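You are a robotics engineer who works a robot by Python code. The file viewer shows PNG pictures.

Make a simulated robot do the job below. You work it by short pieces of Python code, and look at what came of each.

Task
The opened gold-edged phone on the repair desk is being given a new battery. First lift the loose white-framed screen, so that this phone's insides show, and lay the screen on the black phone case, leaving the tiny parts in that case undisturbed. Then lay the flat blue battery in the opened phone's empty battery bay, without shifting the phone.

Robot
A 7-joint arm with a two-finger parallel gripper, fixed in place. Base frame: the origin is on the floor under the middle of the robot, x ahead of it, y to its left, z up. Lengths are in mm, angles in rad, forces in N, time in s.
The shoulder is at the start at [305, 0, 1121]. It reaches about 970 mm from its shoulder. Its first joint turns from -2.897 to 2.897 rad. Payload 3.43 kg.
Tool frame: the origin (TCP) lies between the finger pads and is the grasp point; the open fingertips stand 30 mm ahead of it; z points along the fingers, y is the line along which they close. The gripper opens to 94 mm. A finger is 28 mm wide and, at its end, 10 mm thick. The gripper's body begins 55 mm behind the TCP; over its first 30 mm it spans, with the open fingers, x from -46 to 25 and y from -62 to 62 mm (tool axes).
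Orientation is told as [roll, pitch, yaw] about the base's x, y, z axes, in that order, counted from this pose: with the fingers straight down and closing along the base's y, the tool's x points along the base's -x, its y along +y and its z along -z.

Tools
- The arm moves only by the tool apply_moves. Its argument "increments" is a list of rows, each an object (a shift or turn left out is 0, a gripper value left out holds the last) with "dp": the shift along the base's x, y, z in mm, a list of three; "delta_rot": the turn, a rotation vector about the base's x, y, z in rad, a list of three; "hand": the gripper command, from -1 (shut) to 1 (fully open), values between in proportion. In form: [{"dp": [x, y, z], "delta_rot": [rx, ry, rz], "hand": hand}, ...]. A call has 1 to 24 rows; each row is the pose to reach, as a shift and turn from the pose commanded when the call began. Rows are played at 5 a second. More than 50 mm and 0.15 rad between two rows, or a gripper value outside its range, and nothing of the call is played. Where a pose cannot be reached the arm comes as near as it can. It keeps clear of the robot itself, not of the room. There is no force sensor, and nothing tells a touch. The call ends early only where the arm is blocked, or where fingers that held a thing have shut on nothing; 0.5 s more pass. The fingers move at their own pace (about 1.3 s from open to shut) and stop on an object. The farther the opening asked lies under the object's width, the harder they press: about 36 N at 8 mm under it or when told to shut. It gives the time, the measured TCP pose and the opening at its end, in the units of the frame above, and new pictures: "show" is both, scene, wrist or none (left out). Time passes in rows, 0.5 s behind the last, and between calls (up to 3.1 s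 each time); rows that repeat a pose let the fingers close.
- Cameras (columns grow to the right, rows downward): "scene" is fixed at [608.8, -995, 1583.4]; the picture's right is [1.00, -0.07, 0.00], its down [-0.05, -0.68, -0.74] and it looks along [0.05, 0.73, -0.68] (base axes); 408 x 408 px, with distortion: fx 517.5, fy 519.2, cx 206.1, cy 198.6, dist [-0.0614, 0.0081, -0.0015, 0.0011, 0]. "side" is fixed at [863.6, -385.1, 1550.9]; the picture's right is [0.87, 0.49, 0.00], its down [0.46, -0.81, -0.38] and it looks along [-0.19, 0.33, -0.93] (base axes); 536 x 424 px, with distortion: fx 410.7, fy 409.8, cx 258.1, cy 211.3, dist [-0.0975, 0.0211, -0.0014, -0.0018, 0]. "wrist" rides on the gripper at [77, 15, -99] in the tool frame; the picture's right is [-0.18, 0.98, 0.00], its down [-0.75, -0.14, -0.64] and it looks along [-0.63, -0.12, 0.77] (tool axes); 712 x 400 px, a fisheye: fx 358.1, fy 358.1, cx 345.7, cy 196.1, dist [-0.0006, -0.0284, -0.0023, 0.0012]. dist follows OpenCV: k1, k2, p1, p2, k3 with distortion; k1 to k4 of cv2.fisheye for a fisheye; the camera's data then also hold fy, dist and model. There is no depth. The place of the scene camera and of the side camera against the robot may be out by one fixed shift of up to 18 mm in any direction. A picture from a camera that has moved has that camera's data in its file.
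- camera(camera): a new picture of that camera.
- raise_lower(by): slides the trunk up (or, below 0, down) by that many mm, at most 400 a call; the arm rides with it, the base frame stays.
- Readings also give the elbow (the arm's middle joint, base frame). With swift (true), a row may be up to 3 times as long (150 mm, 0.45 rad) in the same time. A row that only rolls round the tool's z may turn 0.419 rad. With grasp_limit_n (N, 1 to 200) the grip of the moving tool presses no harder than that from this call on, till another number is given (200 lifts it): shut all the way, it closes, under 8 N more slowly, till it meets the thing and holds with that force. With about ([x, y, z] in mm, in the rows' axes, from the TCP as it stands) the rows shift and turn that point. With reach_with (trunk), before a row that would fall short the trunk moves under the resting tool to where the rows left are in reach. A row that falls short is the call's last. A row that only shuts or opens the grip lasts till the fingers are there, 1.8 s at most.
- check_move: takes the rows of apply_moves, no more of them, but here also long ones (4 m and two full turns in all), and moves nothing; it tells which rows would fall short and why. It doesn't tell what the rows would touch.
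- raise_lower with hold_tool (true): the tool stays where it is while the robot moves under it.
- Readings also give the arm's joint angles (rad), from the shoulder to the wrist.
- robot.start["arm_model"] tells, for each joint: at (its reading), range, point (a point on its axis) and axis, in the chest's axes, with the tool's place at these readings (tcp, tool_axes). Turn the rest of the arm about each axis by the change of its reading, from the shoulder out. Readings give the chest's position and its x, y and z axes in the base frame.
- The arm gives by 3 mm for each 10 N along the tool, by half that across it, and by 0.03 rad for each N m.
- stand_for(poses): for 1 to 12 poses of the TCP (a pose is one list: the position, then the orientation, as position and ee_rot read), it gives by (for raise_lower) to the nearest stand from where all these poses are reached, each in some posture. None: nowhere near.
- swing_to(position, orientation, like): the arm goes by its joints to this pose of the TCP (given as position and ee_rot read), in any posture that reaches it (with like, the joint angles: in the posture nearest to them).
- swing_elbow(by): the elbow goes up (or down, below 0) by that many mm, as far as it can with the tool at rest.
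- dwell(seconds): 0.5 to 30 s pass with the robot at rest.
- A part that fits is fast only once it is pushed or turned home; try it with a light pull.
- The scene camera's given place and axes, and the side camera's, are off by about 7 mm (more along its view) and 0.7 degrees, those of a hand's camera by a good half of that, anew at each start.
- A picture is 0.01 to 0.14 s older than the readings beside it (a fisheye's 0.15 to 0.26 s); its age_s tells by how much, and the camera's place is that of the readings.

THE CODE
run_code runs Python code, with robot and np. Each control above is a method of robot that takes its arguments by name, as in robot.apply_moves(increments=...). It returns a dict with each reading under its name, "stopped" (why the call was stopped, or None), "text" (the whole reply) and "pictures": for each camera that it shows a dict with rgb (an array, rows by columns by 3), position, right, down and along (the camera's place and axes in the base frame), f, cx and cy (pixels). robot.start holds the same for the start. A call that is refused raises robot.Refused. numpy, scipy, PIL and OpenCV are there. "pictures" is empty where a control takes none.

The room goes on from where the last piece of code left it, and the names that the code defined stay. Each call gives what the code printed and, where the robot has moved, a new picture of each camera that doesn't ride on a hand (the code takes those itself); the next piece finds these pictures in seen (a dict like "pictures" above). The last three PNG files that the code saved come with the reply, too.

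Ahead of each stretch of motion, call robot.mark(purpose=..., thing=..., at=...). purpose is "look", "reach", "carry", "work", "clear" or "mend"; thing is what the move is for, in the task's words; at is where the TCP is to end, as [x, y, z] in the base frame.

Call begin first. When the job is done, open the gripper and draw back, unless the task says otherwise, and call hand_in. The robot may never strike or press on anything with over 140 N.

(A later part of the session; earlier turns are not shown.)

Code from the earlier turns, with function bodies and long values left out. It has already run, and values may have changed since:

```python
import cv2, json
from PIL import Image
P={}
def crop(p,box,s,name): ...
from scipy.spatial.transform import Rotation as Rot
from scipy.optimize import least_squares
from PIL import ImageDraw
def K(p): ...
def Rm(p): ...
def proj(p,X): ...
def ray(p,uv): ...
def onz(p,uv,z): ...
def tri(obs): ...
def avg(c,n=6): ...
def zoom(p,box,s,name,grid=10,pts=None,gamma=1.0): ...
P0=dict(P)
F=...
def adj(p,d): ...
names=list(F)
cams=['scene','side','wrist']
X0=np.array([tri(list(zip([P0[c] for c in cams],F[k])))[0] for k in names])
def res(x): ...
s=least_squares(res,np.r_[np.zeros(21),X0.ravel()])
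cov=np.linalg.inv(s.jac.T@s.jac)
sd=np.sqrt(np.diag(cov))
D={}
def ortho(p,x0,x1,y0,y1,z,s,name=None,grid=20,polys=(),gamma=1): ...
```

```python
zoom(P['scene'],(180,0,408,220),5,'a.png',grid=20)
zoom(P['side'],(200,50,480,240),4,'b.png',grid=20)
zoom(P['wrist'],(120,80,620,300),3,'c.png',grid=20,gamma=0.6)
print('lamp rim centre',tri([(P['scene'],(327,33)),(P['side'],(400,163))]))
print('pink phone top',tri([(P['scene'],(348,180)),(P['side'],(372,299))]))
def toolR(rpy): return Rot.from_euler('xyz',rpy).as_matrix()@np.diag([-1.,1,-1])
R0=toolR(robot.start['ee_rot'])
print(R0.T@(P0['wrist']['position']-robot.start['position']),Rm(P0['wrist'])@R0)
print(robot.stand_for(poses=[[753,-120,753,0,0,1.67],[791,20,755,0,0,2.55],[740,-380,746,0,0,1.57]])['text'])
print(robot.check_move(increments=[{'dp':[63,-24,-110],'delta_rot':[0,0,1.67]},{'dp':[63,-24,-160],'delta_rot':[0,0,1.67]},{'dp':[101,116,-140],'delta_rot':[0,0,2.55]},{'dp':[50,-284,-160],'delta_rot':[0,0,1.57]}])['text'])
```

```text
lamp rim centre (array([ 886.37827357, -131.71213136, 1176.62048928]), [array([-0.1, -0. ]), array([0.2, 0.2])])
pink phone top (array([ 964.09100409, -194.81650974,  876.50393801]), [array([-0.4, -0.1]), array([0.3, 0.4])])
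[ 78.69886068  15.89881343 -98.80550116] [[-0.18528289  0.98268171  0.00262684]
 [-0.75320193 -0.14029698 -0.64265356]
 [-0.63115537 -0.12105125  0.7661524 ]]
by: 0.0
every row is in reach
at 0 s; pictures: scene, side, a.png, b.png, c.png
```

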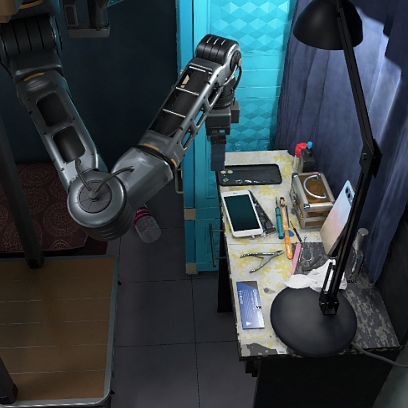

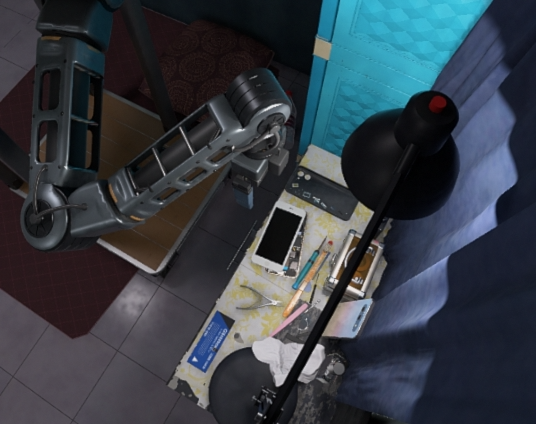

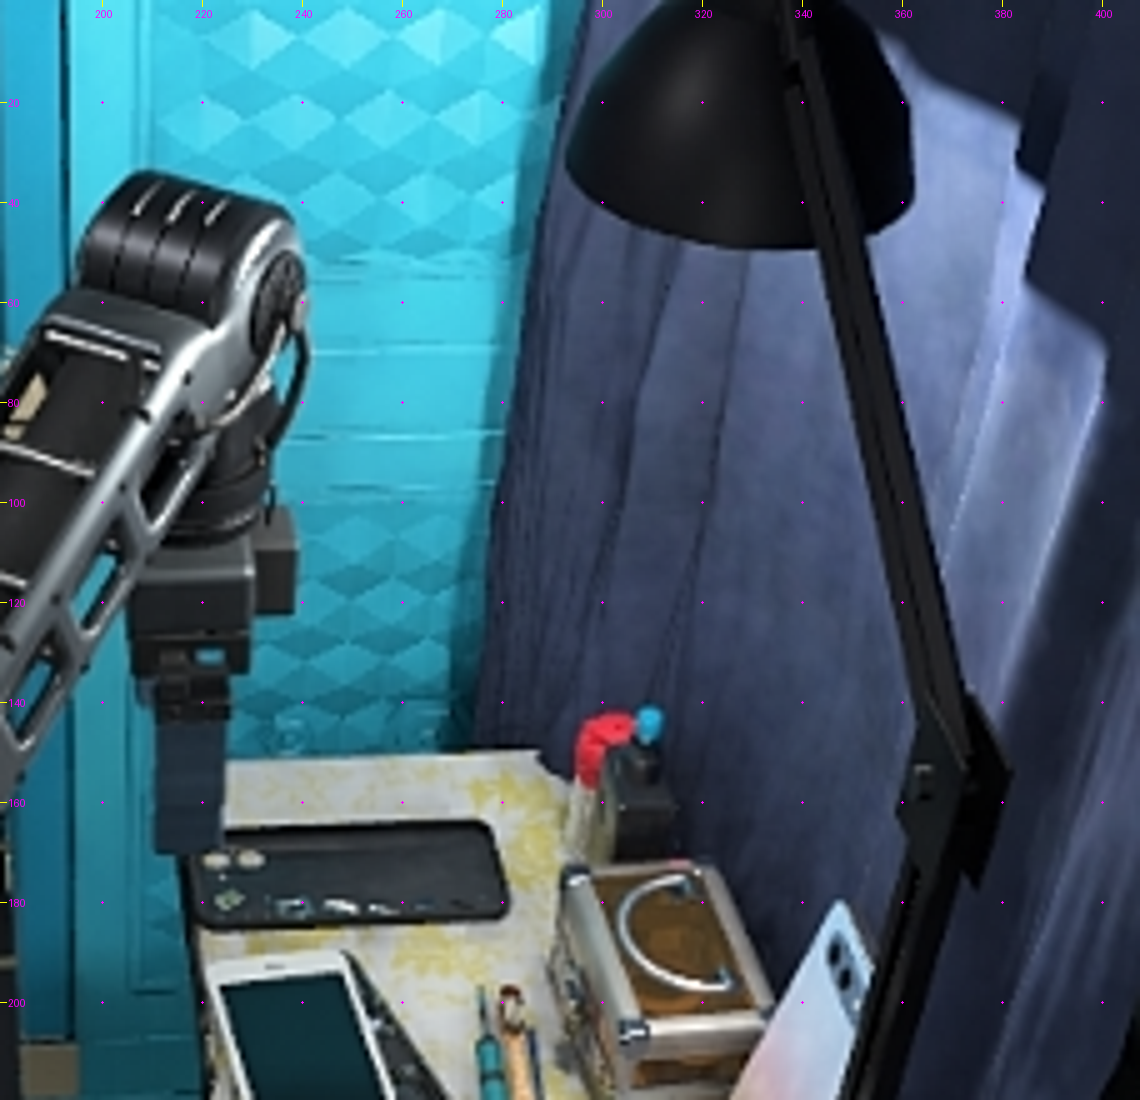

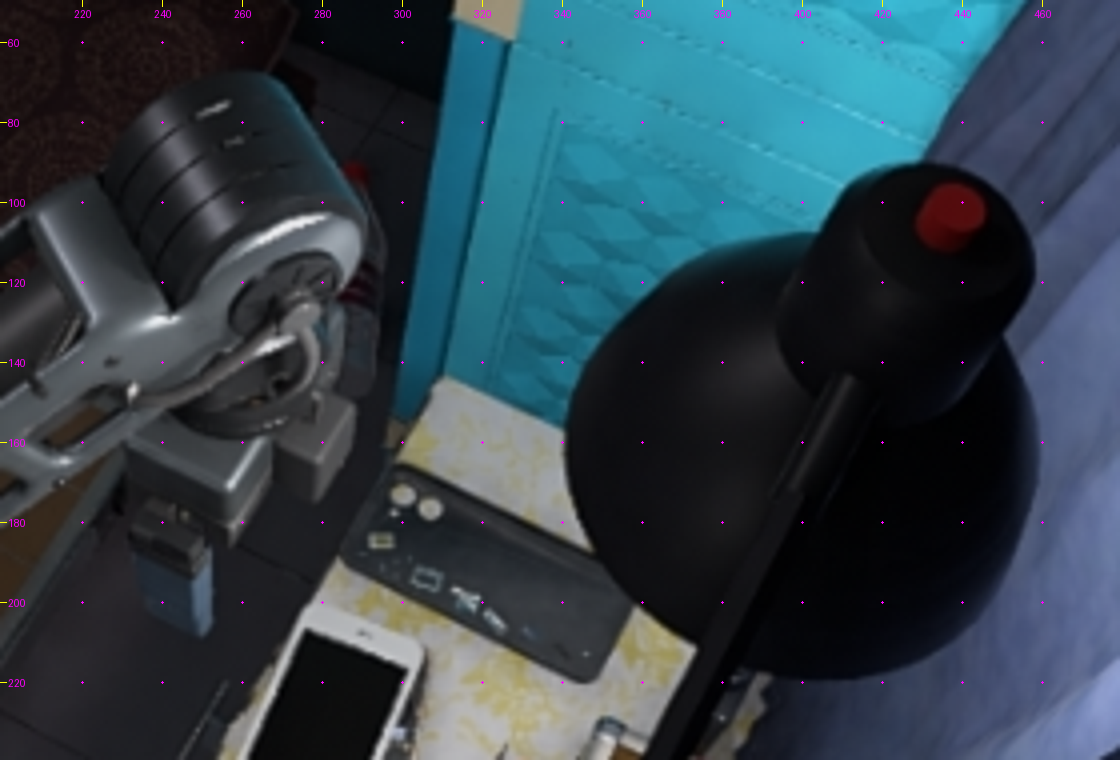

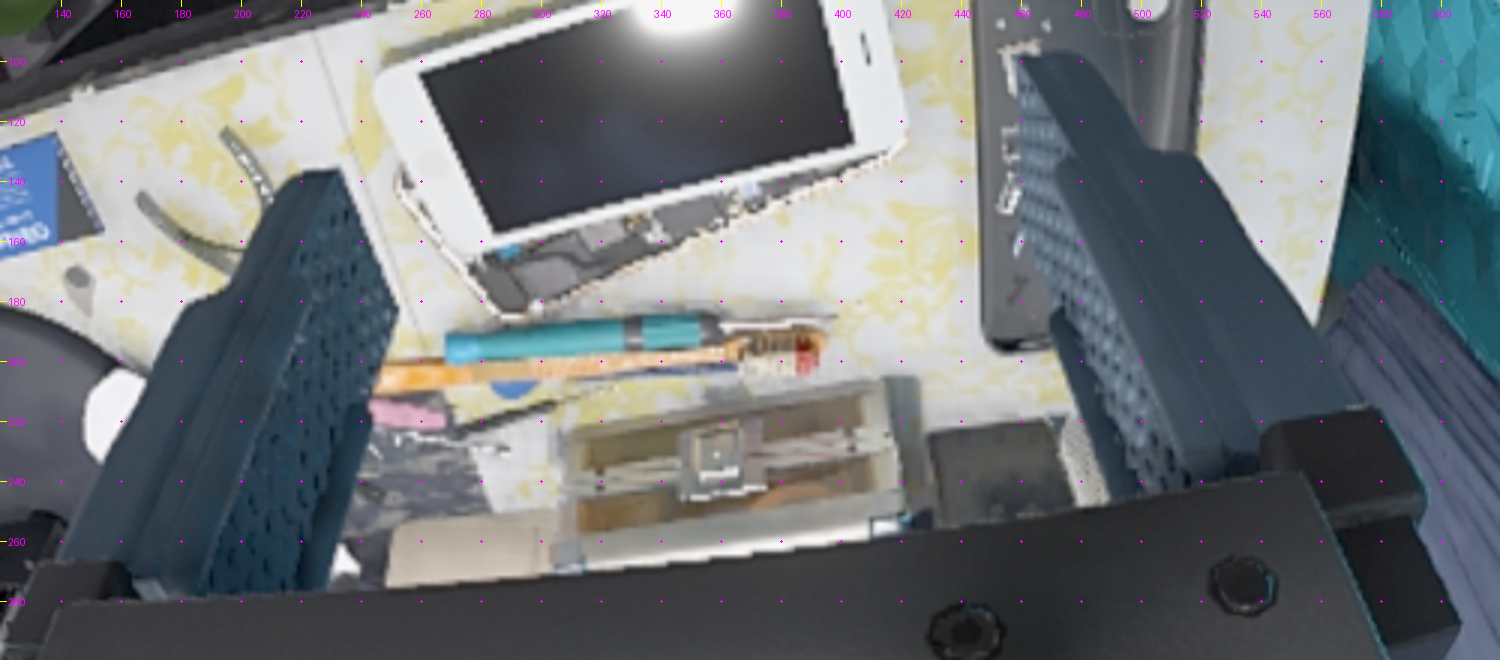

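```python
T0=np.array(robot.start['position'])
tips=np.array([[14,-47,30],[-14,-47,30],[14,-57,30],[14,47,30],[-14,47,30],[14,57,30]])
u=proj(P0['wrist'],T0+tips@R0.T); print(u); print(proj(P['wrist'],T0+tips@R0.T))
zoom(P0['wrist'],(190,120,280,220),10,'a.png',pts=u,gamma=0.6)
zoom(P0['wrist'],(435,85,525,195),10,'b.png',pts=u,gamma=0.6)
```

```text
[[230.60606911 137.43728072]
 [251.70938433 187.33268028]
 [210.63269879 141.85817467]
 [452.60993622 100.35529909]
 [453.97762047 157.09248802]
 [475.94580223  97.73401002]]
[[230.04018684 137.02556863]
 [251.14019195 187.11363839]
 [210.03440069 141.39091191]
 [453.015985   100.54152004]
 [454.22423028 157.5347645 ]
 [476.48612061  97.99203795]]
at 0 s; pictures: a.png, b.png
```

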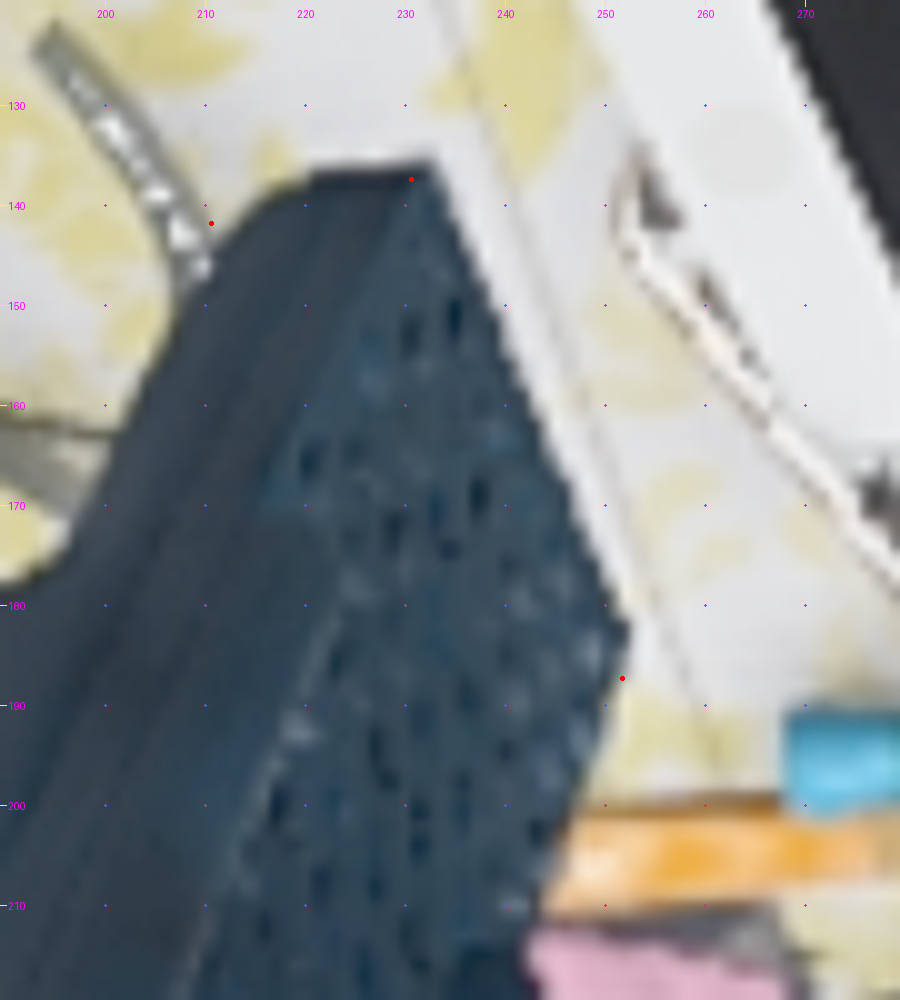

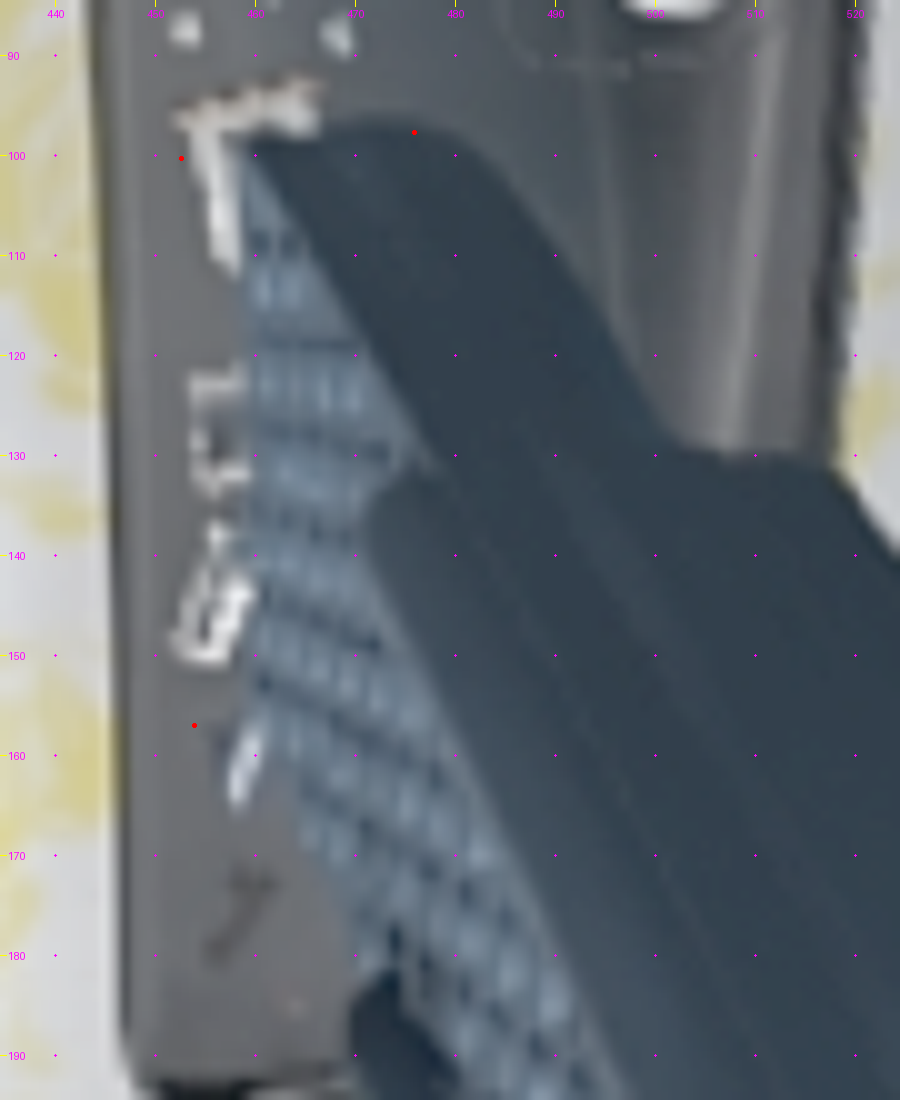

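```python
cmd={'p':np.array([690.0,-96.5,913.0]),'R':Rot.identity(),'h':1.0}
V=[dict(p=P0['wrist'],T=T0,R=R0,w=94.0)]
def wcmd(w): return float(np.clip(w/47.-1,-1,1))
def play(poses,hands=None,**kw):
    rows=[]
    for i,(p,R) in enumerate(poses):
        r={'dp':[float(a) for a in np.array(p)-cmd['p']],'delta_rot':[float(a) for a in (R*cmd['R'].inv()).as_rotvec()]}
        if hands is not None: r['hand']=float(hands[i])
        rows.append(r)
    global last
    last=robot.apply_moves(increments=rows,**kw)
    cmd['p']=np.array(poses[-1][0],float); cmd['R']=poses[-1][1]
    if hands is not None: cmd['h']=hands[-1]
    print(last['text']); print('stopped',last['stopped'],'cmd',cmd['p'].round(2),cmd['R'].as_euler('xyz').round(4))
    return last
def ease(n):
    t=np.arange(1,n+1)/n; return t*t*(3-2*t)
def go(p,rpy=None,n=6,w=None,**kw):
    R1=cmd['R'] if rpy is None else Rot.from_euler('xyz',rpy)
    rv=(R1*cmd['R'].inv()).as_rotvec(); p=np.array(p,float)
    poses=[(cmd['p']+(p-cmd['p'])*t,Rot.from_rotvec(rv*t)*cmd['R']) for t in ease(n)]
    return play(poses,None if w is None else [wcmd(w)]*n,**kw)
def snap():
    p=avg('wrist'); V.append(dict(p=p,T=np.array(last['position']),R=toolR(last['ee_rot']),w=last['gripper_width']))
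    v=V[-1]; print(len(V)-1,'cam in tool',(v['R'].T@(p['position']-v['T'])).round(2)); return p
robot.mark(purpose='reach',thing='white-framed screen',at=[753,-120,753])
go([735,-113,845],[0,0,1.0],n=11)
p=snap(); zoom(p,(0,0,712,400),2.2,'a.png',grid=50)
```

```text
clock: 3.3
position: [733.5, -111.4, 844.1]
ee_rot: [0.004, 0.001, 1.002]
gripper_width: 94.0
joint angles: [1.246, 1.384, -1.628, 2.122, 1.377, -1.616, -0.124]
elbow: [470.0, -364.8, 1041.1]
joints allow a turn about the tool's z of: [3.142, -2.793]
trunk travel left (down, up): [-236.0, 254.0]
chest position: [313.5, 0.3, 1120.6]
chest axes: [[1.0, 0.0, -0.0077], [0.0, 1.0, 0.0005], [0.0077, -0.0005, 1.0]]
stopped None cmd [ 735. -113.  845.] [0. 0. 1.]
1 cam in tool [  78.71   14.95 -100.06]
at 3 s; pictures: scene, side, a.png
```

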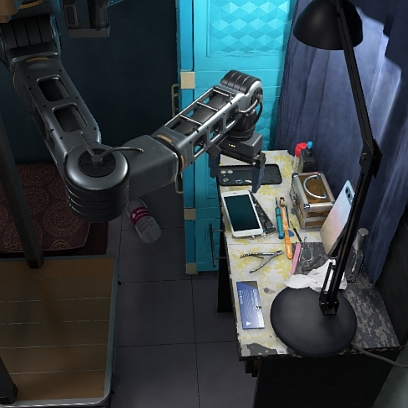

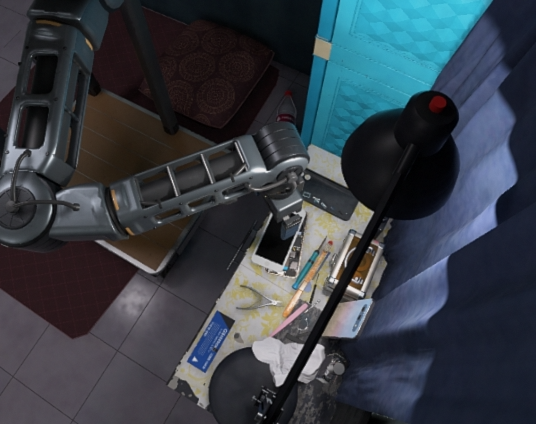

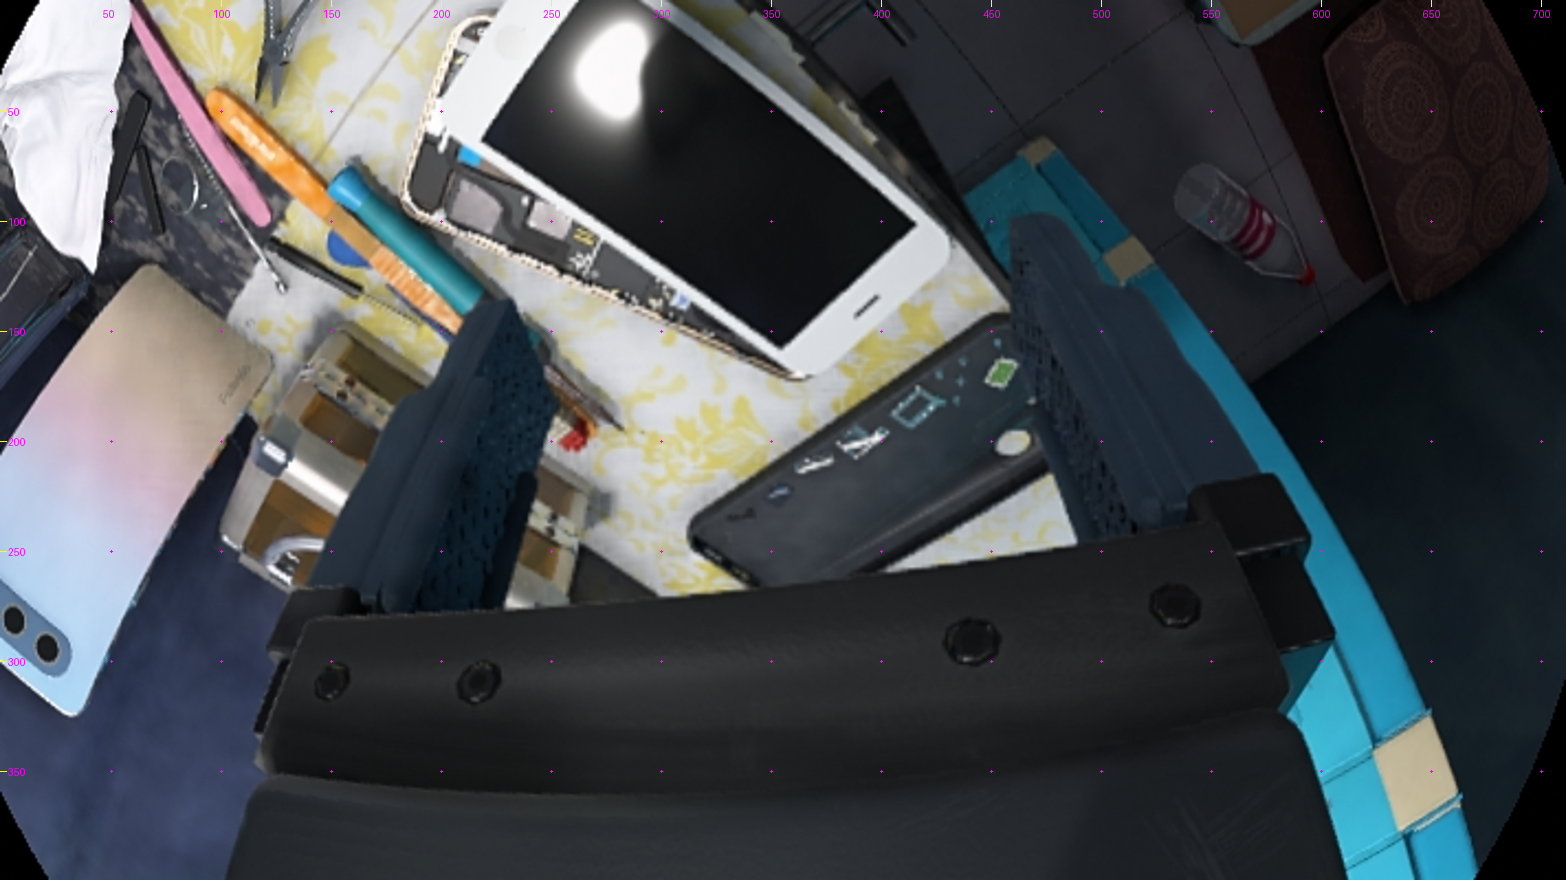

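```python
S=[(1,avg('scene'),avg('side'))]
go([753,-120,790],[0,0,1.675],n=8)
p=snap(); zoom(p,(0,0,712,400),2.2,'a.png',grid=50)
S.append((2,avg('scene'),avg('side')))
for v in V: print(v['p']['position'], Rot.from_matrix(Rm(v['p'])@v['R']).as_rotvec().round(4))
```

```text
clock: 5.4
position: [752.3, -118.5, 790.0]
ee_rot: [0.003, -0.003, 1.676]
gripper_width: 94.0
joint angles: [1.218, 1.374, -1.752, 2.023, 1.312, -1.492, -0.845]
elbow: [477.3, -354.9, 1036.8]
joints allow a turn about the tool's z of: [4.014, -2.094]
trunk travel left (down, up): [-236.0, 254.0]
chest position: [313.6, 0.3, 1120.6]
chest axes: [[1.0, 0.0, -0.0077], [0.0, 1.0, 0.0005], [0.0077, -0.0005, 1.0]]
stopped None cmd [ 753. -120.  790.] [0.    0.    1.675]
2 cam in tool [ 77.13  15.51 -98.89]
[ 611.4  -80.7 1011.9] [ 0.5037  0.612  -1.6763]
[ 678.9 -169.8  944.3] [ 0.5045  0.6135 -1.6754]
[ 745.3 -197.1  888.7] [ 0.5046  0.6101 -1.675 ]
at 5 s; pictures: scene, side, a.png
```

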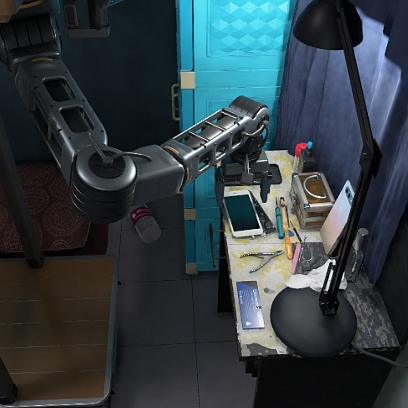

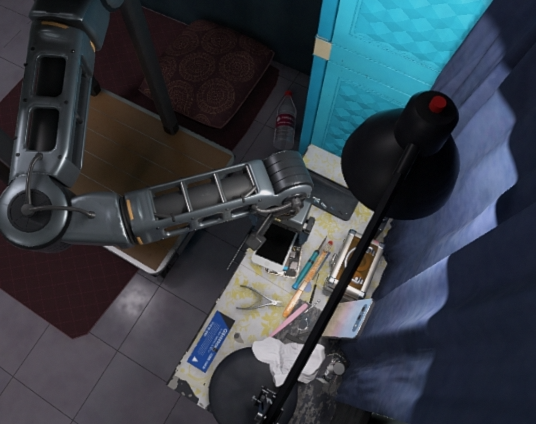

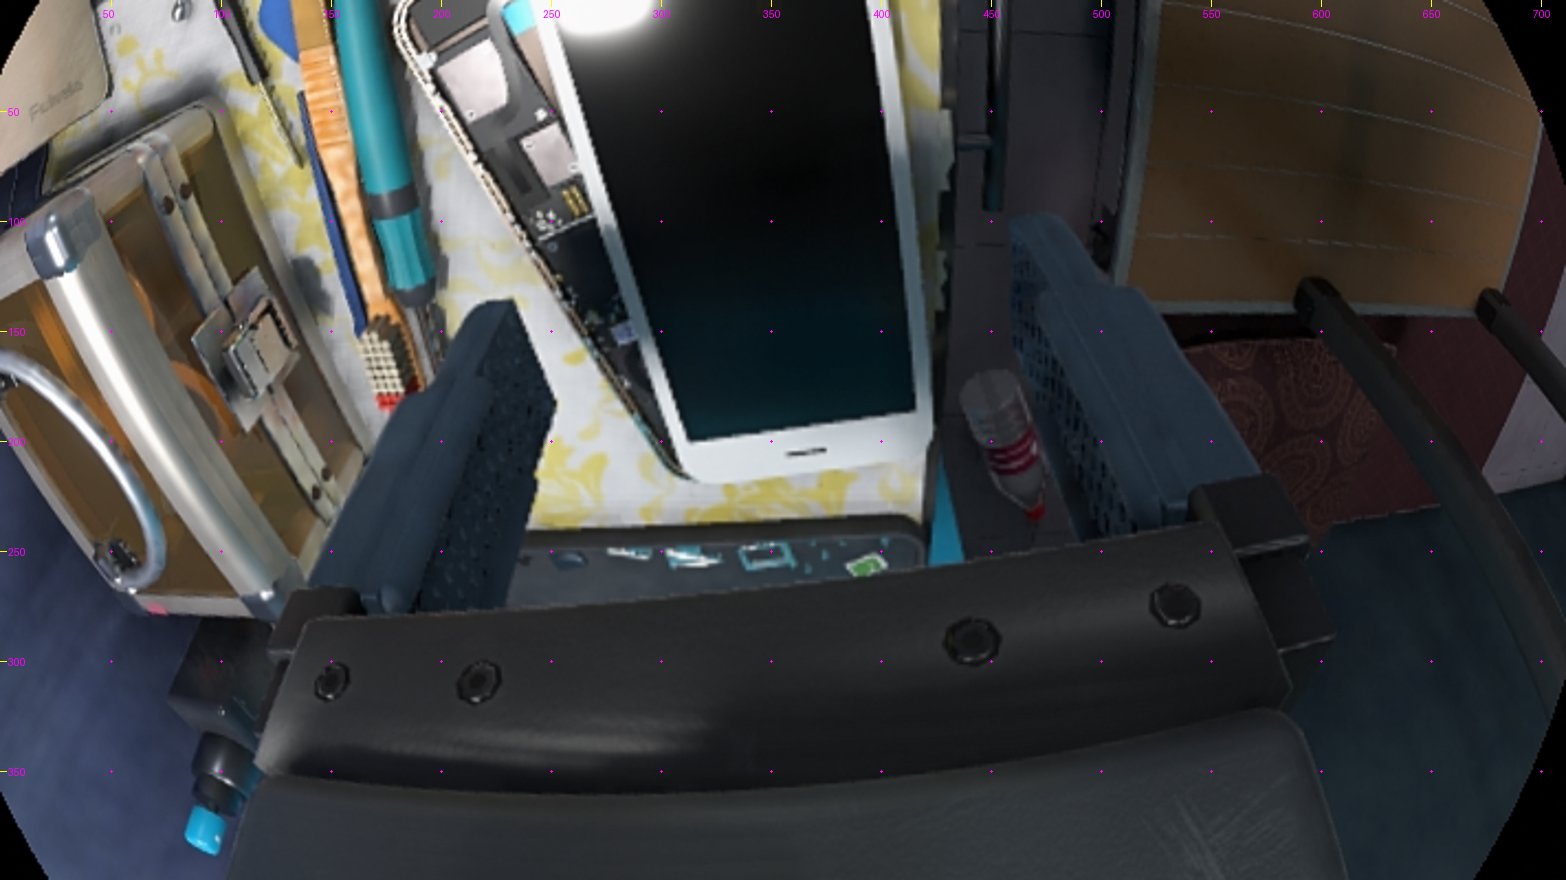

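```python
ims=[]
for i in range(3):
    ortho(V[i]['p'],690,890,-240,80,715,3,'t.png'); ims.append(np.array(Image.open('t.png')))
Image.fromarray(np.hstack(ims)).save('a.png')
zoom(V[1]['p'],(170,0,470,200),5,'b.png',grid=10,gamma=0.8)
zoom(V[2]['p'],(170,0,450,270),4.5,'c.png',grid=10,gamma=0.7)
```

```text
at 5 s; pictures: a.png, b.png, c.png
```

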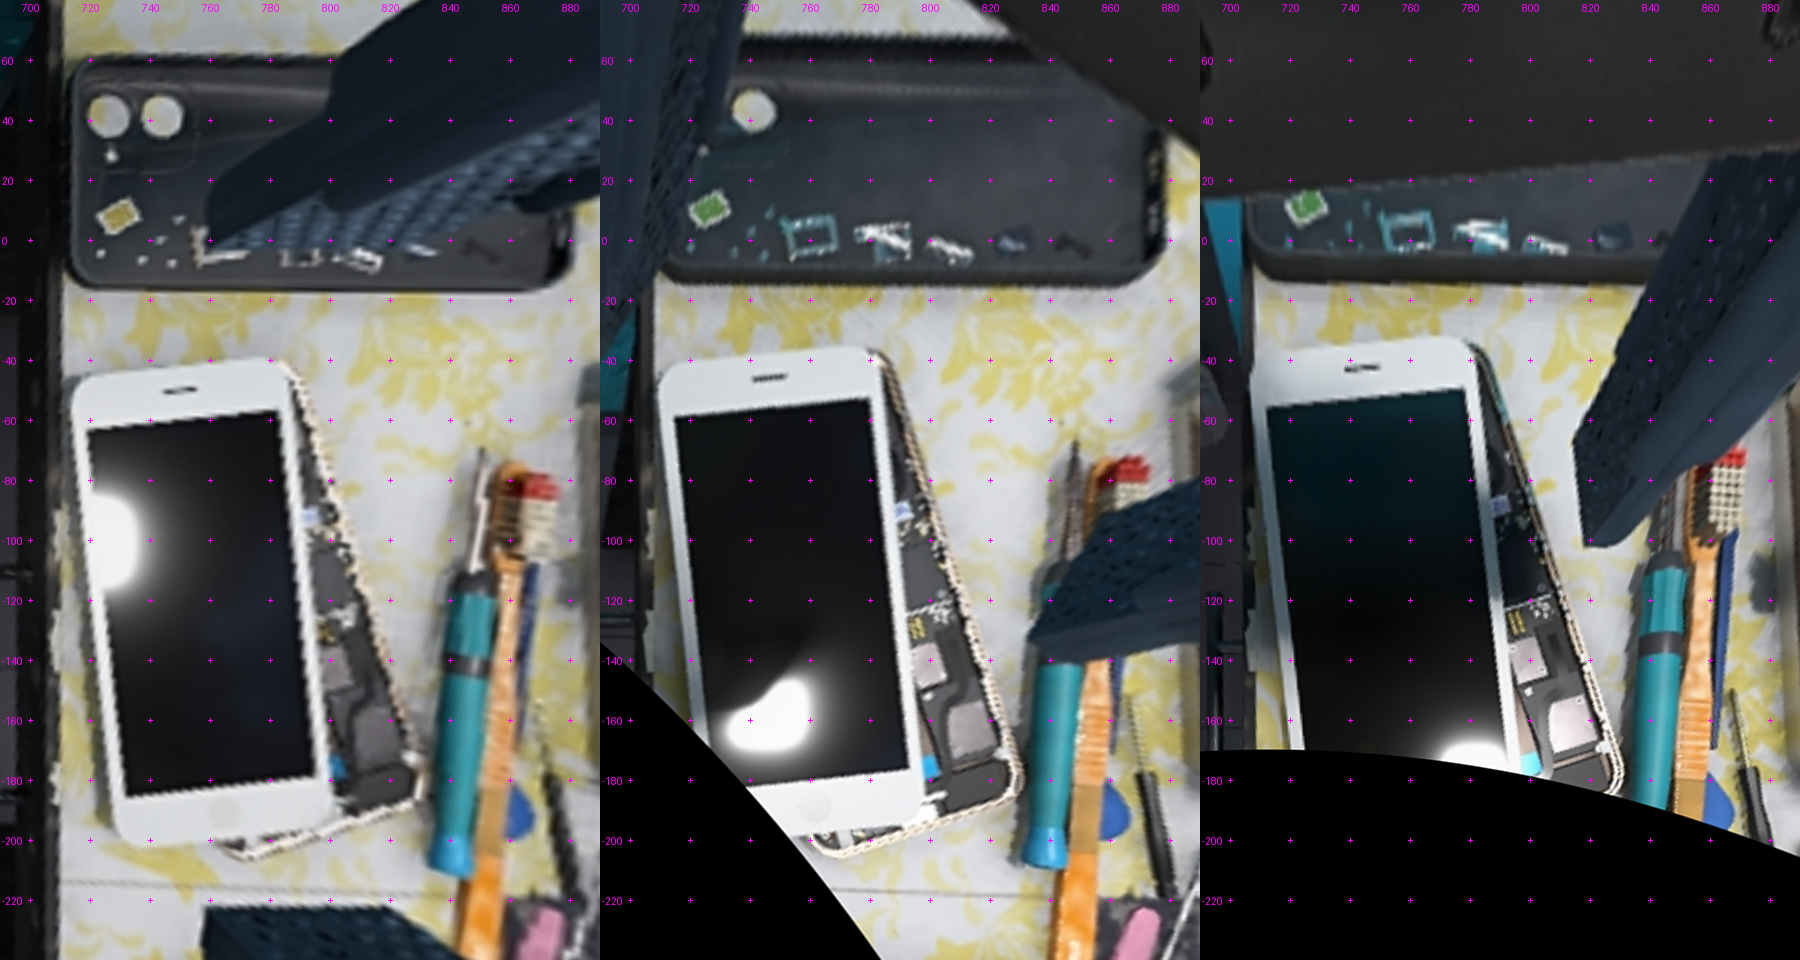

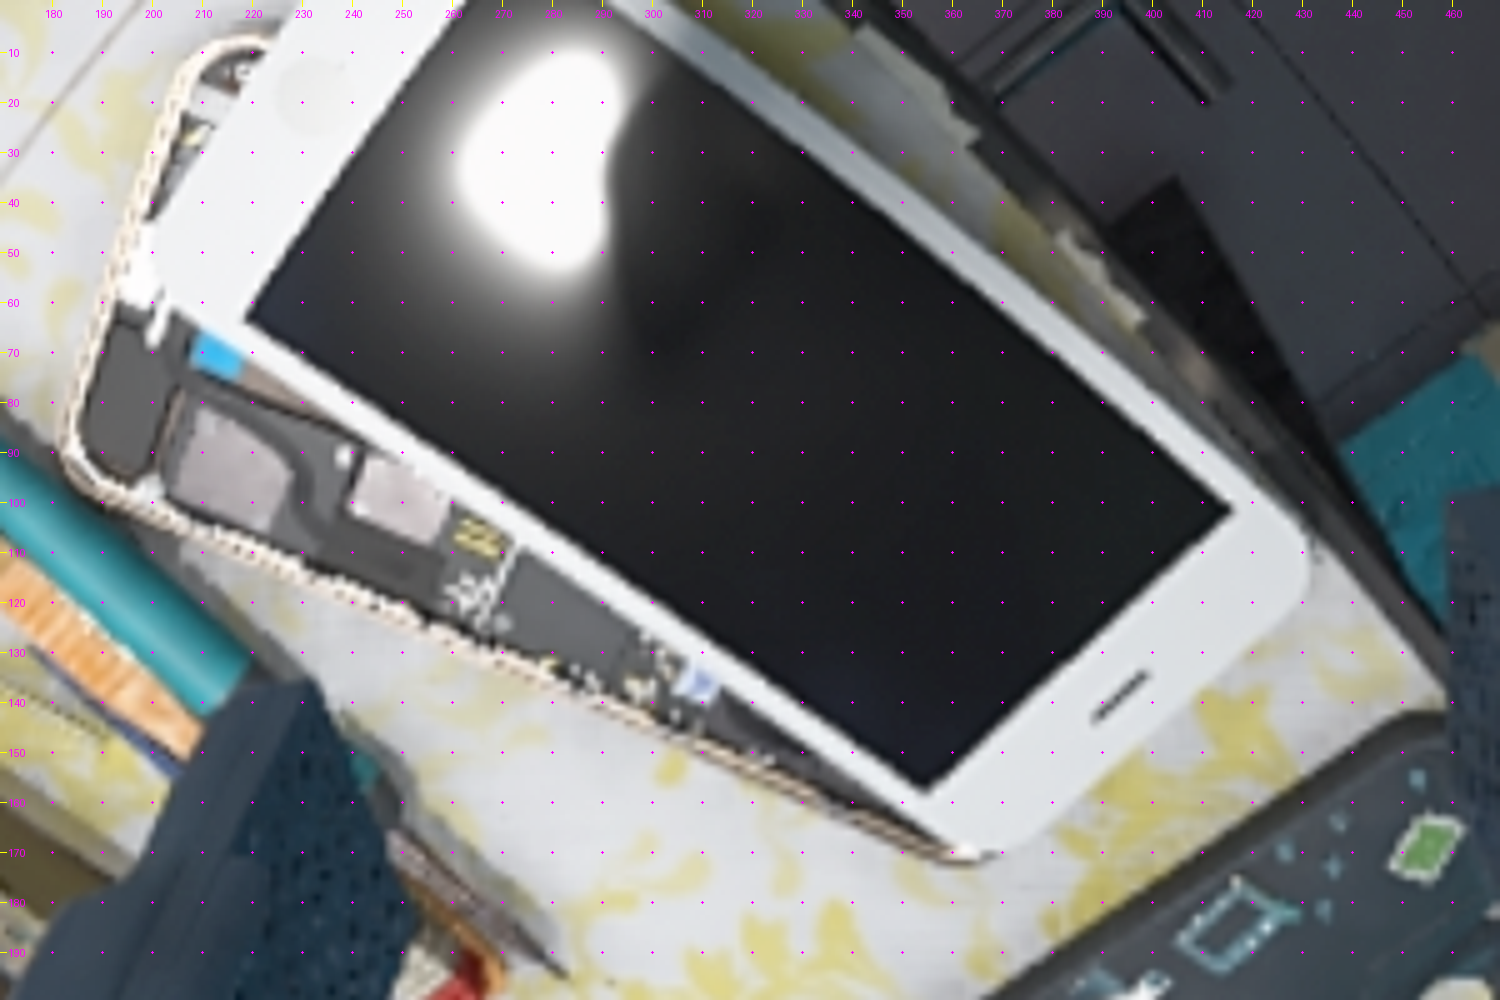

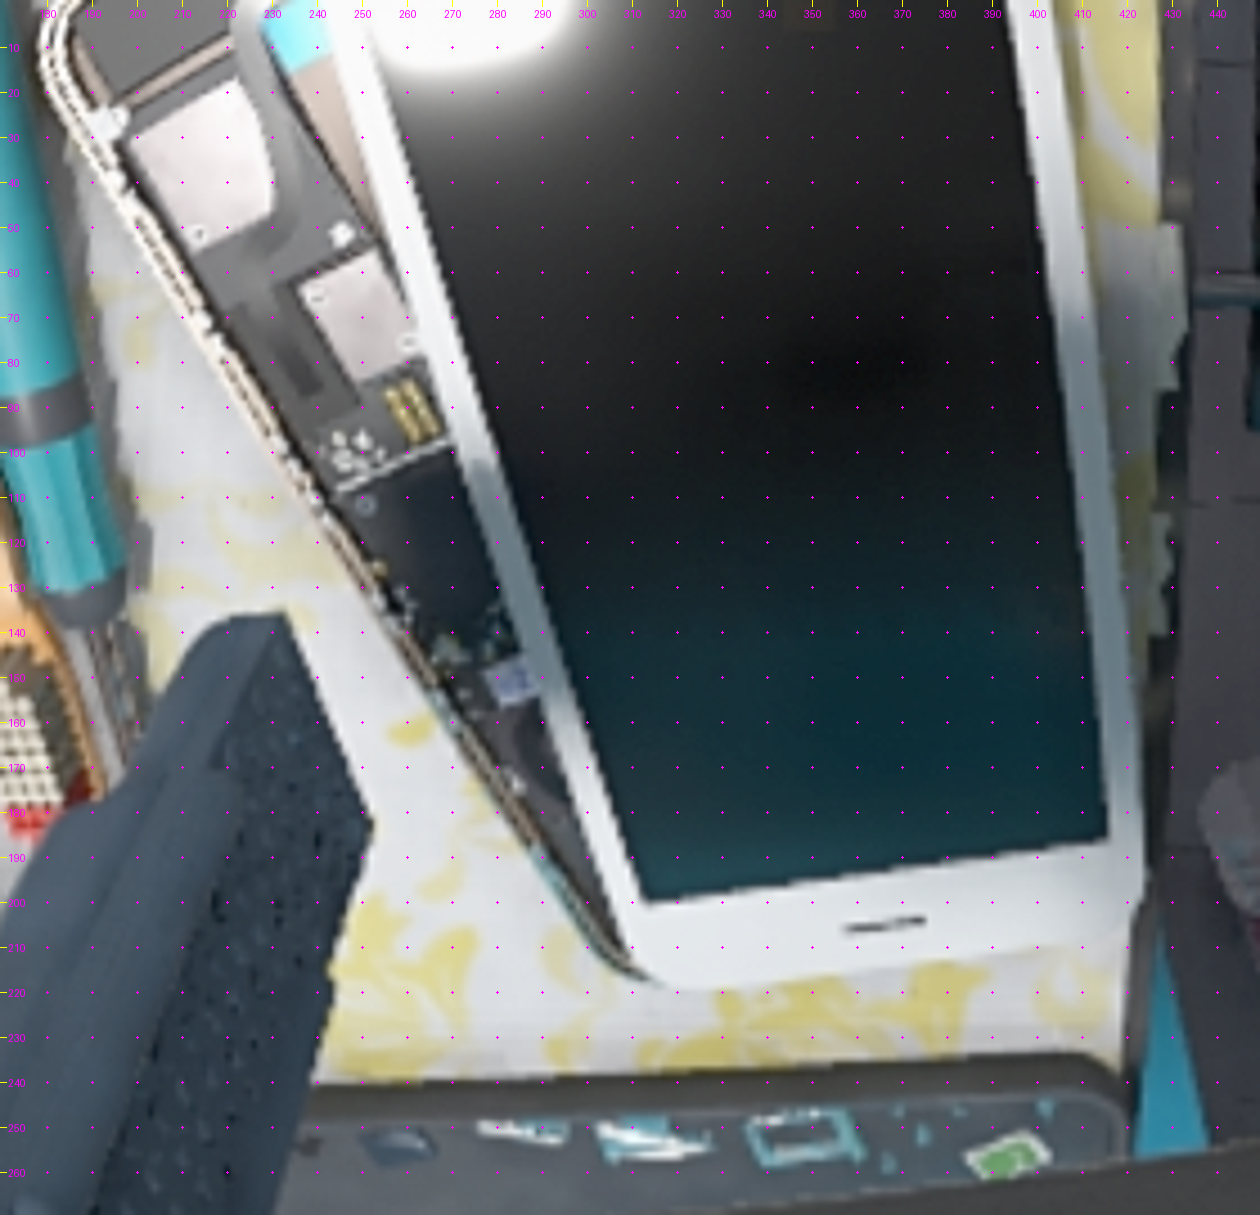

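```python
def patch(p,X,h,s=5,mode='g'):
    xs=np.arange(-h*s,h*s+1)/s; XX,YY=np.meshgrid(xs+X[0],xs+X[1])
    uv=proj(p,np.c_[XX.ravel(),YY.ravel(),np.full(XX.size,X[2])]).astype(np.float32)
    a=cv2.remap(p['rgb'].astype(np.float32),uv[:,0].reshape(XX.shape),uv[:,1].reshape(XX.shape),cv2.INTER_CUBIC)
    g=a.mean(2)
    if mode=='y': return cv2.GaussianBlur(((a[...,0]+a[...,1])/2-a[...,2])/(g+20),(0,0),2.0),g
    return cv2.GaussianBlur(g,(0,0),1.5),g
def match(pa,pb,X,h=6,sr=4,mode='g',s=5):
    A,ga=patch(pa,X,h,s,mode); B,gb=patch(pb,X,h+sr,s,mode)
    r=cv2.matchTemplate(B,A,cv2.TM_CCOEFF_NORMED); j,i=np.unravel_index(np.argmax(r),r.shape)
    if min(i,j)==0 or max(i,j)==r.shape[0]-1: return None,0
    if mode=='y' and (gb[j:j+A.shape[0],i:i+A.shape[1]].min()<110): return None,0
    di=.5*(r[j,i-1]-r[j,i+1])/(r[j,i-1]-2*r[j,i]+r[j,i+1]); dj=.5*(r[j-1,i]-r[j+1,i])/(r[j-1,i]-2*r[j,i]+r[j+1,i])
    return proj(pb,np.array(X)+[(i+di)/s-sr,(j+dj)/s-sr,0])[0],r[j,i]
OBS={}; XI={}
def desk_match(C,views,zd,xr=(718,880),yr=(-470,120),sr=4):
    n=0
    for x in range(xr[0],xr[1],8):
        for y in range(yr[0],yr[1],8):
            X=np.array([x,y,zd],float); good=[]
            for i in views:
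                u=proj(C[i],X)[0]
                if not(10<u[0]<700 and 10<u[1]<290): continue
                A,g=patch(C[i],X,6,5,'y')
                if g.min()>120 and A.std()>0.035 and A.max()<0.55 and A.min()>-0.08: good.append(i)
            if len(good)<2: continue
            ref=min(good,key=lambda i:np.linalg.norm(C[i]['position']-X)); o={ref:proj(C[ref],X)[0]}
            for i in good:
                if i==ref: continue
                u,sc=match(C[ref],C[i],X,6,sr,'y')
                if sc>0.93: o[i]=u
            if len(o)>1: OBS['d%d_%d'%(x,y)]=o; XI['d%d_%d'%(x,y)]=X; n+=1
    return n
C=[v['p'] for v in V]
print(desk_match(C,[0,1,2],716), [sum(i in o for o in OBS.values()) for i in range(3)])
def addpt(name,ref,uv,z,views,h=3,sr=4,thr=0.8):
    X=onz(C[ref],uv,z)[0]; o={ref:np.array(uv,float)}
    for i in views:
        if i==ref: continue
        u,sc=match(C[ref],C[i],X,h,sr)
        if sc>thr: o[i]=u
    print(name,{k:np.round(v,1) for k,v in o.items()})
    if len(o)>1: OBS[name]=o; XI[name]=X
addpt('TL',1,(416.3,101.5),725,[0,2]); addpt('TR',1,(354.5,158.7),725,[0,2]); addpt('BR',1,(218,63.7),725,[0])
addpt('spk',2,(366,205),725,[0,1],h=6)
addpt('chip',2,(283.5,151),721,[0,1],thr=.7); addpt('gold',2,(261.5,91.5),721,[1],h=4,thr=.7); addpt('plate',2,(235.5,63),721,[0,1],h=4,thr=.7); addpt('plate2',2,(228,46),721,[0,1],h=4,thr=.7)
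addpt('screw',2,(245.5,51.5),721,[1]); addpt('sim',1,(455,169),718,[0,2],h=6)
```

```text
91 [89, 91, 21]
TL {1: array([416.3, 101.5]), 0: array([389.3,  66.1]), 2: array([416.1, 186.2])}
TR {1: array([354.5, 158.7]), 0: array([404.9, 127.8]), 2: array([312.5, 200.8])}
BR {1: array([218. ,  63.7]), 0: array([284.5, 158.3])}
spk {2: array([366., 205.]), 0: array([408.1,  96.5]), 1: array([393.1, 138.9])}
chip {2: array([283.5, 151. ])}
gold {2: array([261.5,  91.5]), 1: array([265.7, 107.5])}
plate {2: array([235.5,  63. ]), 0: array([316.6, 163.2]), 1: array([238.5, 101.6])}
plate2 {2: array([228.,  46.]), 0: array([308.5, 167.1]), 1: array([226.6,  94.9])}
screw {2: array([245.5,  51.5]), 1: array([238.2,  90.7])}
sim {1: array([455., 169.]), 0: array([468.9,  67.8]), 2: array([393.7, 256.7])}
at 5 s; pictures: none, as the robot has not moved
```

```python
from scipy.sparse import lil_matrix
tc0=np.mean([v['R'].T@(v['p']['position']-v['T']) for v in V],0); print(tc0)
tc0=np.array([77.3,15.2,-99.1])
Mc0=Rot.from_matrix([Rm(v['p'])@v['R'] for v in V]).mean().as_matrix()
FT=[((1,-47),(232.7,135.4)),((-1,-47),(252.6,182.6)),((1,47),(458.3,98.3)),((-1,47),(459.7,154))]
def camof(T,R,m):
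    q=dict(V[0]['p']); q['position']=T+R@(tc0+m[:3]); q['right'],q['down'],q['along']=Mc0@Rot.from_rotvec(m[3:6]).as_matrix().T@R.T; return q
def BA(useft=True,verbose=True):
    global C,MT,TP,ZD,XF
    ks=list(OBS); nv=len(V); dk=np.array([k[0]=='d' and k[1].isdigit() for k in ks])
    idx=[[j for j,k in enumerate(ks) if i in OBS[k]] for i in range(nv)]
    uvs=[np.array([OBS[ks[j]][i] for j in idx[i]]) for i in range(nv)]
    o=9+6*nv
    def pose(x,i):
        d=x[9+6*i:15+6*i]; return V[i]['T']+d[:3],Rot.from_rotvec(d[3:]).as_matrix()@V[i]['R']
    def f(x):
        m=x[:6]; X=x[o:].reshape(-1,3); r=[m[:3]/2.5,m[3:]/0.005,[(x[7]-13.5)/1,x[8]/0.4]]
        for i in range(nv):
            d=x[9+6*i:15+6*i]; T,R=pose(x,i); r+=[d[:3]/0.6,d[3:]/0.002]
            n=camof(T,R,np.zeros(6)); r+=[(n['position']-V[i]['p']['position'])/0.5,Rot.from_matrix(Rm(n).T@Rm(V[i]['p'])).as_rotvec()/0.002]
            if len(idx[i]):
                e=(proj(camof(T,R,m),X[idx[i]])-uvs[i]).ravel()/0.3; r.append(e/(1+e*e/4)**.25)
        r.append((X[dk,2]-x[6])/0.05)
        if useft: r.append((proj(camof(np.zeros(3),np.eye(3),m),[[a*x[7],b+np.sign(b)*x[8],30] for (a,b),u in FT])-np.array([u for _,u in FT])).ravel()/1.0)
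        return np.concatenate(r)
    x0=np.r_[np.zeros(6),716,13.5,0,np.zeros(6*nv),np.array([XI[k] for k in ks]).ravel()]
    x=x0.copy()
    for it in range(12):
        r0=f(x); J=np.zeros((len(r0),len(x)))
        for j in range(len(x)):
            y=x.copy(); y[j]+=1e-5; J[:,j]=(f(y)-r0)/1e-5
        dx=np.linalg.solve(J.T@J+1e-6*np.eye(len(x)),-J.T@r0); a=1
        while (f(x+a*dx)**2).sum()>(r0**2).sum() and a>.01: a/=2
        if (f(x+.6*a*dx)**2).sum()<(f(x+a*dx)**2).sum(): a*=.6
        x+=a*dx
        if np.abs(a*dx[:o]).max()<0.01: break
    sd=np.sqrt(np.diag(np.linalg.inv(J.T@J)))
    MT=x[:6]; ZD=x[6]; TP=[pose(x,i) for i in range(nv)]; C=[dict(camof(*TP[i],MT),rgb=V[i]['p']['rgb']) for i in range(nv)]
    XF=dict(zip(ks,x[o:].reshape(-1,3)))
    print('chi2',(f(x)**2).sum().round(1),len(r0)-len(x),'mount',MT.round(4),sd[:6].round(4),'desk',ZD.round(2),sd[6].round(2),x[7:9].round(2))
    for i in range(nv): print(i,TP[i][0].round(2),Rot.from_matrix(TP[i][1]@np.diag([-1.,1,-1])).as_euler('xyz').round(4),x[9+6*i:15+6*i].round(4))
    if verbose:
        for j,k in enumerate(ks):
            if not dk[j]: print(k,XF[k].round(2),'h',(XF[k][2]-ZD).round(2),[np.round(proj(C[i],XF[k])[0]-u,1) for i,u in OBS[k].items()])
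np.set_printoptions(suppress=True,linewidth=160)
BA(False,False); BA()
```

```text
[ 78.18213805  15.45296241 -99.25120047]
chi2 83.5 258 mount [ 0.6577  0.3044  0.029   0.0068 -0.0019 -0.001 ] [0.811  0.7259 2.4998 0.0015 0.0016 0.0048] desk 718.88 2.8 [13.5  0. ]
0 [688.84 -95.89 912.7 ] [0.0015 0.0011 0.001 ] [-1.1632  0.6086 -0.302   0.0005  0.0001  0.001 ]
1 [ 734.09 -112.08  844.75] [0.0016 0.0004 1.0021] [ 0.5917 -0.6833  0.655  -0.0008 -0.0024  0.0001]
2 [ 751.64 -118.67  789.97] [ 0.0043 -0.0034  1.6749] [-0.6604 -0.1717 -0.0349  0.0003  0.0013 -0.0011]
chi2 90.2 266 mount [ 0.3115 -0.4406  0.8946  0.0066 -0.0022 -0.0025] [0.5536 0.4459 0.8567 0.0014 0.0016 0.0034] desk 718.51 0.89 [13.39  0.4 ]
0 [689.03 -95.62 912.61] [0.0021 0.0011 0.0013] [-0.9718  0.8821 -0.3872  0.0011  0.0001  0.0013]
1 [ 733.96 -112.07  844.77] [0.0017 0.0003 1.0022] [ 0.4625 -0.6673  0.6674 -0.0007 -0.0024  0.0002]
2 [ 751.58 -118.91  790.03] [ 0.0042 -0.0033  1.675 ] [-0.7232 -0.412   0.0293  0.0001  0.0012 -0.001 ]
TL [715.06 -65.36 726.17] h 7.66 [array([-0.2, -0. ]), array([ 0.1, -0.1]), array([0.1, 0.1])]
TR [777.05 -58.41 725.68] h 7.18 [array([-0., -0.]), array([0.1, 0.2]), array([ 0.1, -0.1])]
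BR [ 789.49 -175.76  726.98] h 8.48 [array([ 0.1, -0.2]), array([0.1, 0.2])]
spk [745.23 -52.81 726.19] h 7.69 [array([-0.1,  0.2]), array([-0.1, -0.3]), array([-0., -0.])]
gold [ 793.96 -130.43  722.86] h 4.35 [array([ 0.1, -0.1]), array([-0. ,  0.2])]
plate [ 804.43 -147.41  722.04] h 3.53 [array([ 0.2, -0.1]), array([0.3, 0.4]), array([-0.1,  0. ])]
plate2 [ 806.6  -156.79  721.82] h 3.31 [array([-0.,  0.]), array([-0.2, -0.4]), array([-0. ,  0.2])]
screw [ 798.17 -152.59  722.04] h 3.54 [array([ 0.1, -0.1]), array([0. , 0.3])]
sim [726.99   4.54 720.47] h 1.96 [array([-0. , -0.1]), array([-0. , -0.1]), array([-0.1,  0.1])]
at 5 s; pictures: none, as the robot has not moved
```

```python
def prof(p,A,B,hw=6,n=None):
    A=np.array(A,float);B=np.array(B,float); d=(B-A); d[2]=0; d/=np.linalg.norm(d); nrm=np.array([d[1],-d[0],0])
    ss=np.arange(-hw,hw+.01,.1); ts=np.linspace(0,1,60)
    X=A+ts[:,None,None]*(B-A)+ss[None,:,None]*nrm
    uv=proj(p,X.reshape(-1,3)).astype(np.float32)
    a=cv2.remap(p['rgb'].astype(np.float32),uv[:,0].reshape(60,-1),uv[:,1].reshape(60,-1),cv2.INTER_CUBIC)
    return ss,a.mean(0)
from scipy.signal import find_peaks
def edges(p,A,B,hw=6,th=1.5):
    ss,a=prof(p,A,B,hw); g=np.gradient(cv2.GaussianBlur(a.mean(1)[None],(0,0),1.5)[0]); pk,_=find_peaks(np.abs(g),height=th,distance=4)
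    return [(round(float(ss[i]),1),round(float(g[i]),1)) for i in pk]
TL,TR,BR=XF['TL'],XF['TR'],XF['BR']; BL=TL+BR-TR
print(np.linalg.norm(TL-TR),np.linalg.norm(TR-BR),np.arctan2(*(TR-BR)[[1,0]]),np.arctan2(*(TR-TL)[[1,0]])+np.pi/2,(TL+BR)/2)
L=lambda a,b,t:a+(b-a)*t
for i in range(3):
    print(i,'right',edges(C[i],L(BR,TR,.48),L(BR,TR,.6)),'left',edges(C[i],L(BL,TL,.2),L(BL,TL,.45)))
    print('  top',edges(C[i],L(TR,TL,.3),L(TR,TL,.7),22,.5),'bottom',edges(C[i],L(BL,BR,.1),L(BL,BR,.35),22,.5))
ims=[]
for i in range(3):
    ortho(C[i],755,840,-215,-30,723.5,6,'t.png',grid=10); ims.append(np.array(Image.open('t.png')))
Image.fromarray(np.hstack(ims)).save('a.png')
ims=[]
for i in range(3):
    ortho(C[i],695,890,-30,70,727,4,'t.png',grid=10,gamma=.6); ims.append(np.array(Image.open('t.png')))
Image.fromarray(np.vstack(ims)).save('b.png')
```

```text
62.38279529001086 118.01182798020302 1.6764549050729673 1.682363405378729 [ 752.2746534  -120.55660543  726.57582128]
0 right [(-0.0, 9.0), (4.3, -6.8)] left [(-4.3, 8.8), (0.1, -11.2)]
  top [(-2.2, -0.8), (0.0, 12.0), (2.2, -0.7), (8.6, -4.2), (10.1, 4.2), (17.0, -4.1)] bottom [(-2.3, -0.7), (0.0, 11.4), (2.4, -0.7), (16.9, -2.3)]
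1 right [(-0.0, 13.7), (4.3, -9.5)] left [(-4.3, 6.2), (-0.0, -8.9)]
  top [(-2.0, -0.6), (0.1, 13.0), (2.2, -0.8), (8.7, -4.5), (10.2, 4.5), (17.2, -2.6)] bottom [(-21.6, 0.6), (-10.4, -2.9), (-5.4, -1.3), (-1.1, -1.9), (0.2, 13.3), (1.5, -1.8), (3.0, -1.1), (4.2, -1.1), (5.2, -1.1), (6.1, -1.1), (6.9, -1.1), (7.7, -1.1), (8.4, -1.1), (9.0, -1.1), (9.7, -1.1), (10.3, -1.1), (10.8, -1.1), (11.4, -1.0), (11.9, -1.1), (12.4, -1.0), (12.9, -1.0), (13.4, -1.0), (13.8, -1.0), (14.3, -1.0), (14.8, -1.0), (15.2, -1.0), (15.6, -1.0), (16.5, -1.1)]
2 right [(0.4, 7.2), (4.6, -6.5)] left [(-5.0, -1.6), (-3.5, 8.8), (0.7, -15.5)]
  top [(0.1, 10.8), (8.5, -4.3), (10.2, 4.1), (17.2, -2.8)] bottom [(-9.3, -0.7), (-7.6, -0.9)]
at 5 s; pictures: a.png, t.png, b.png
```

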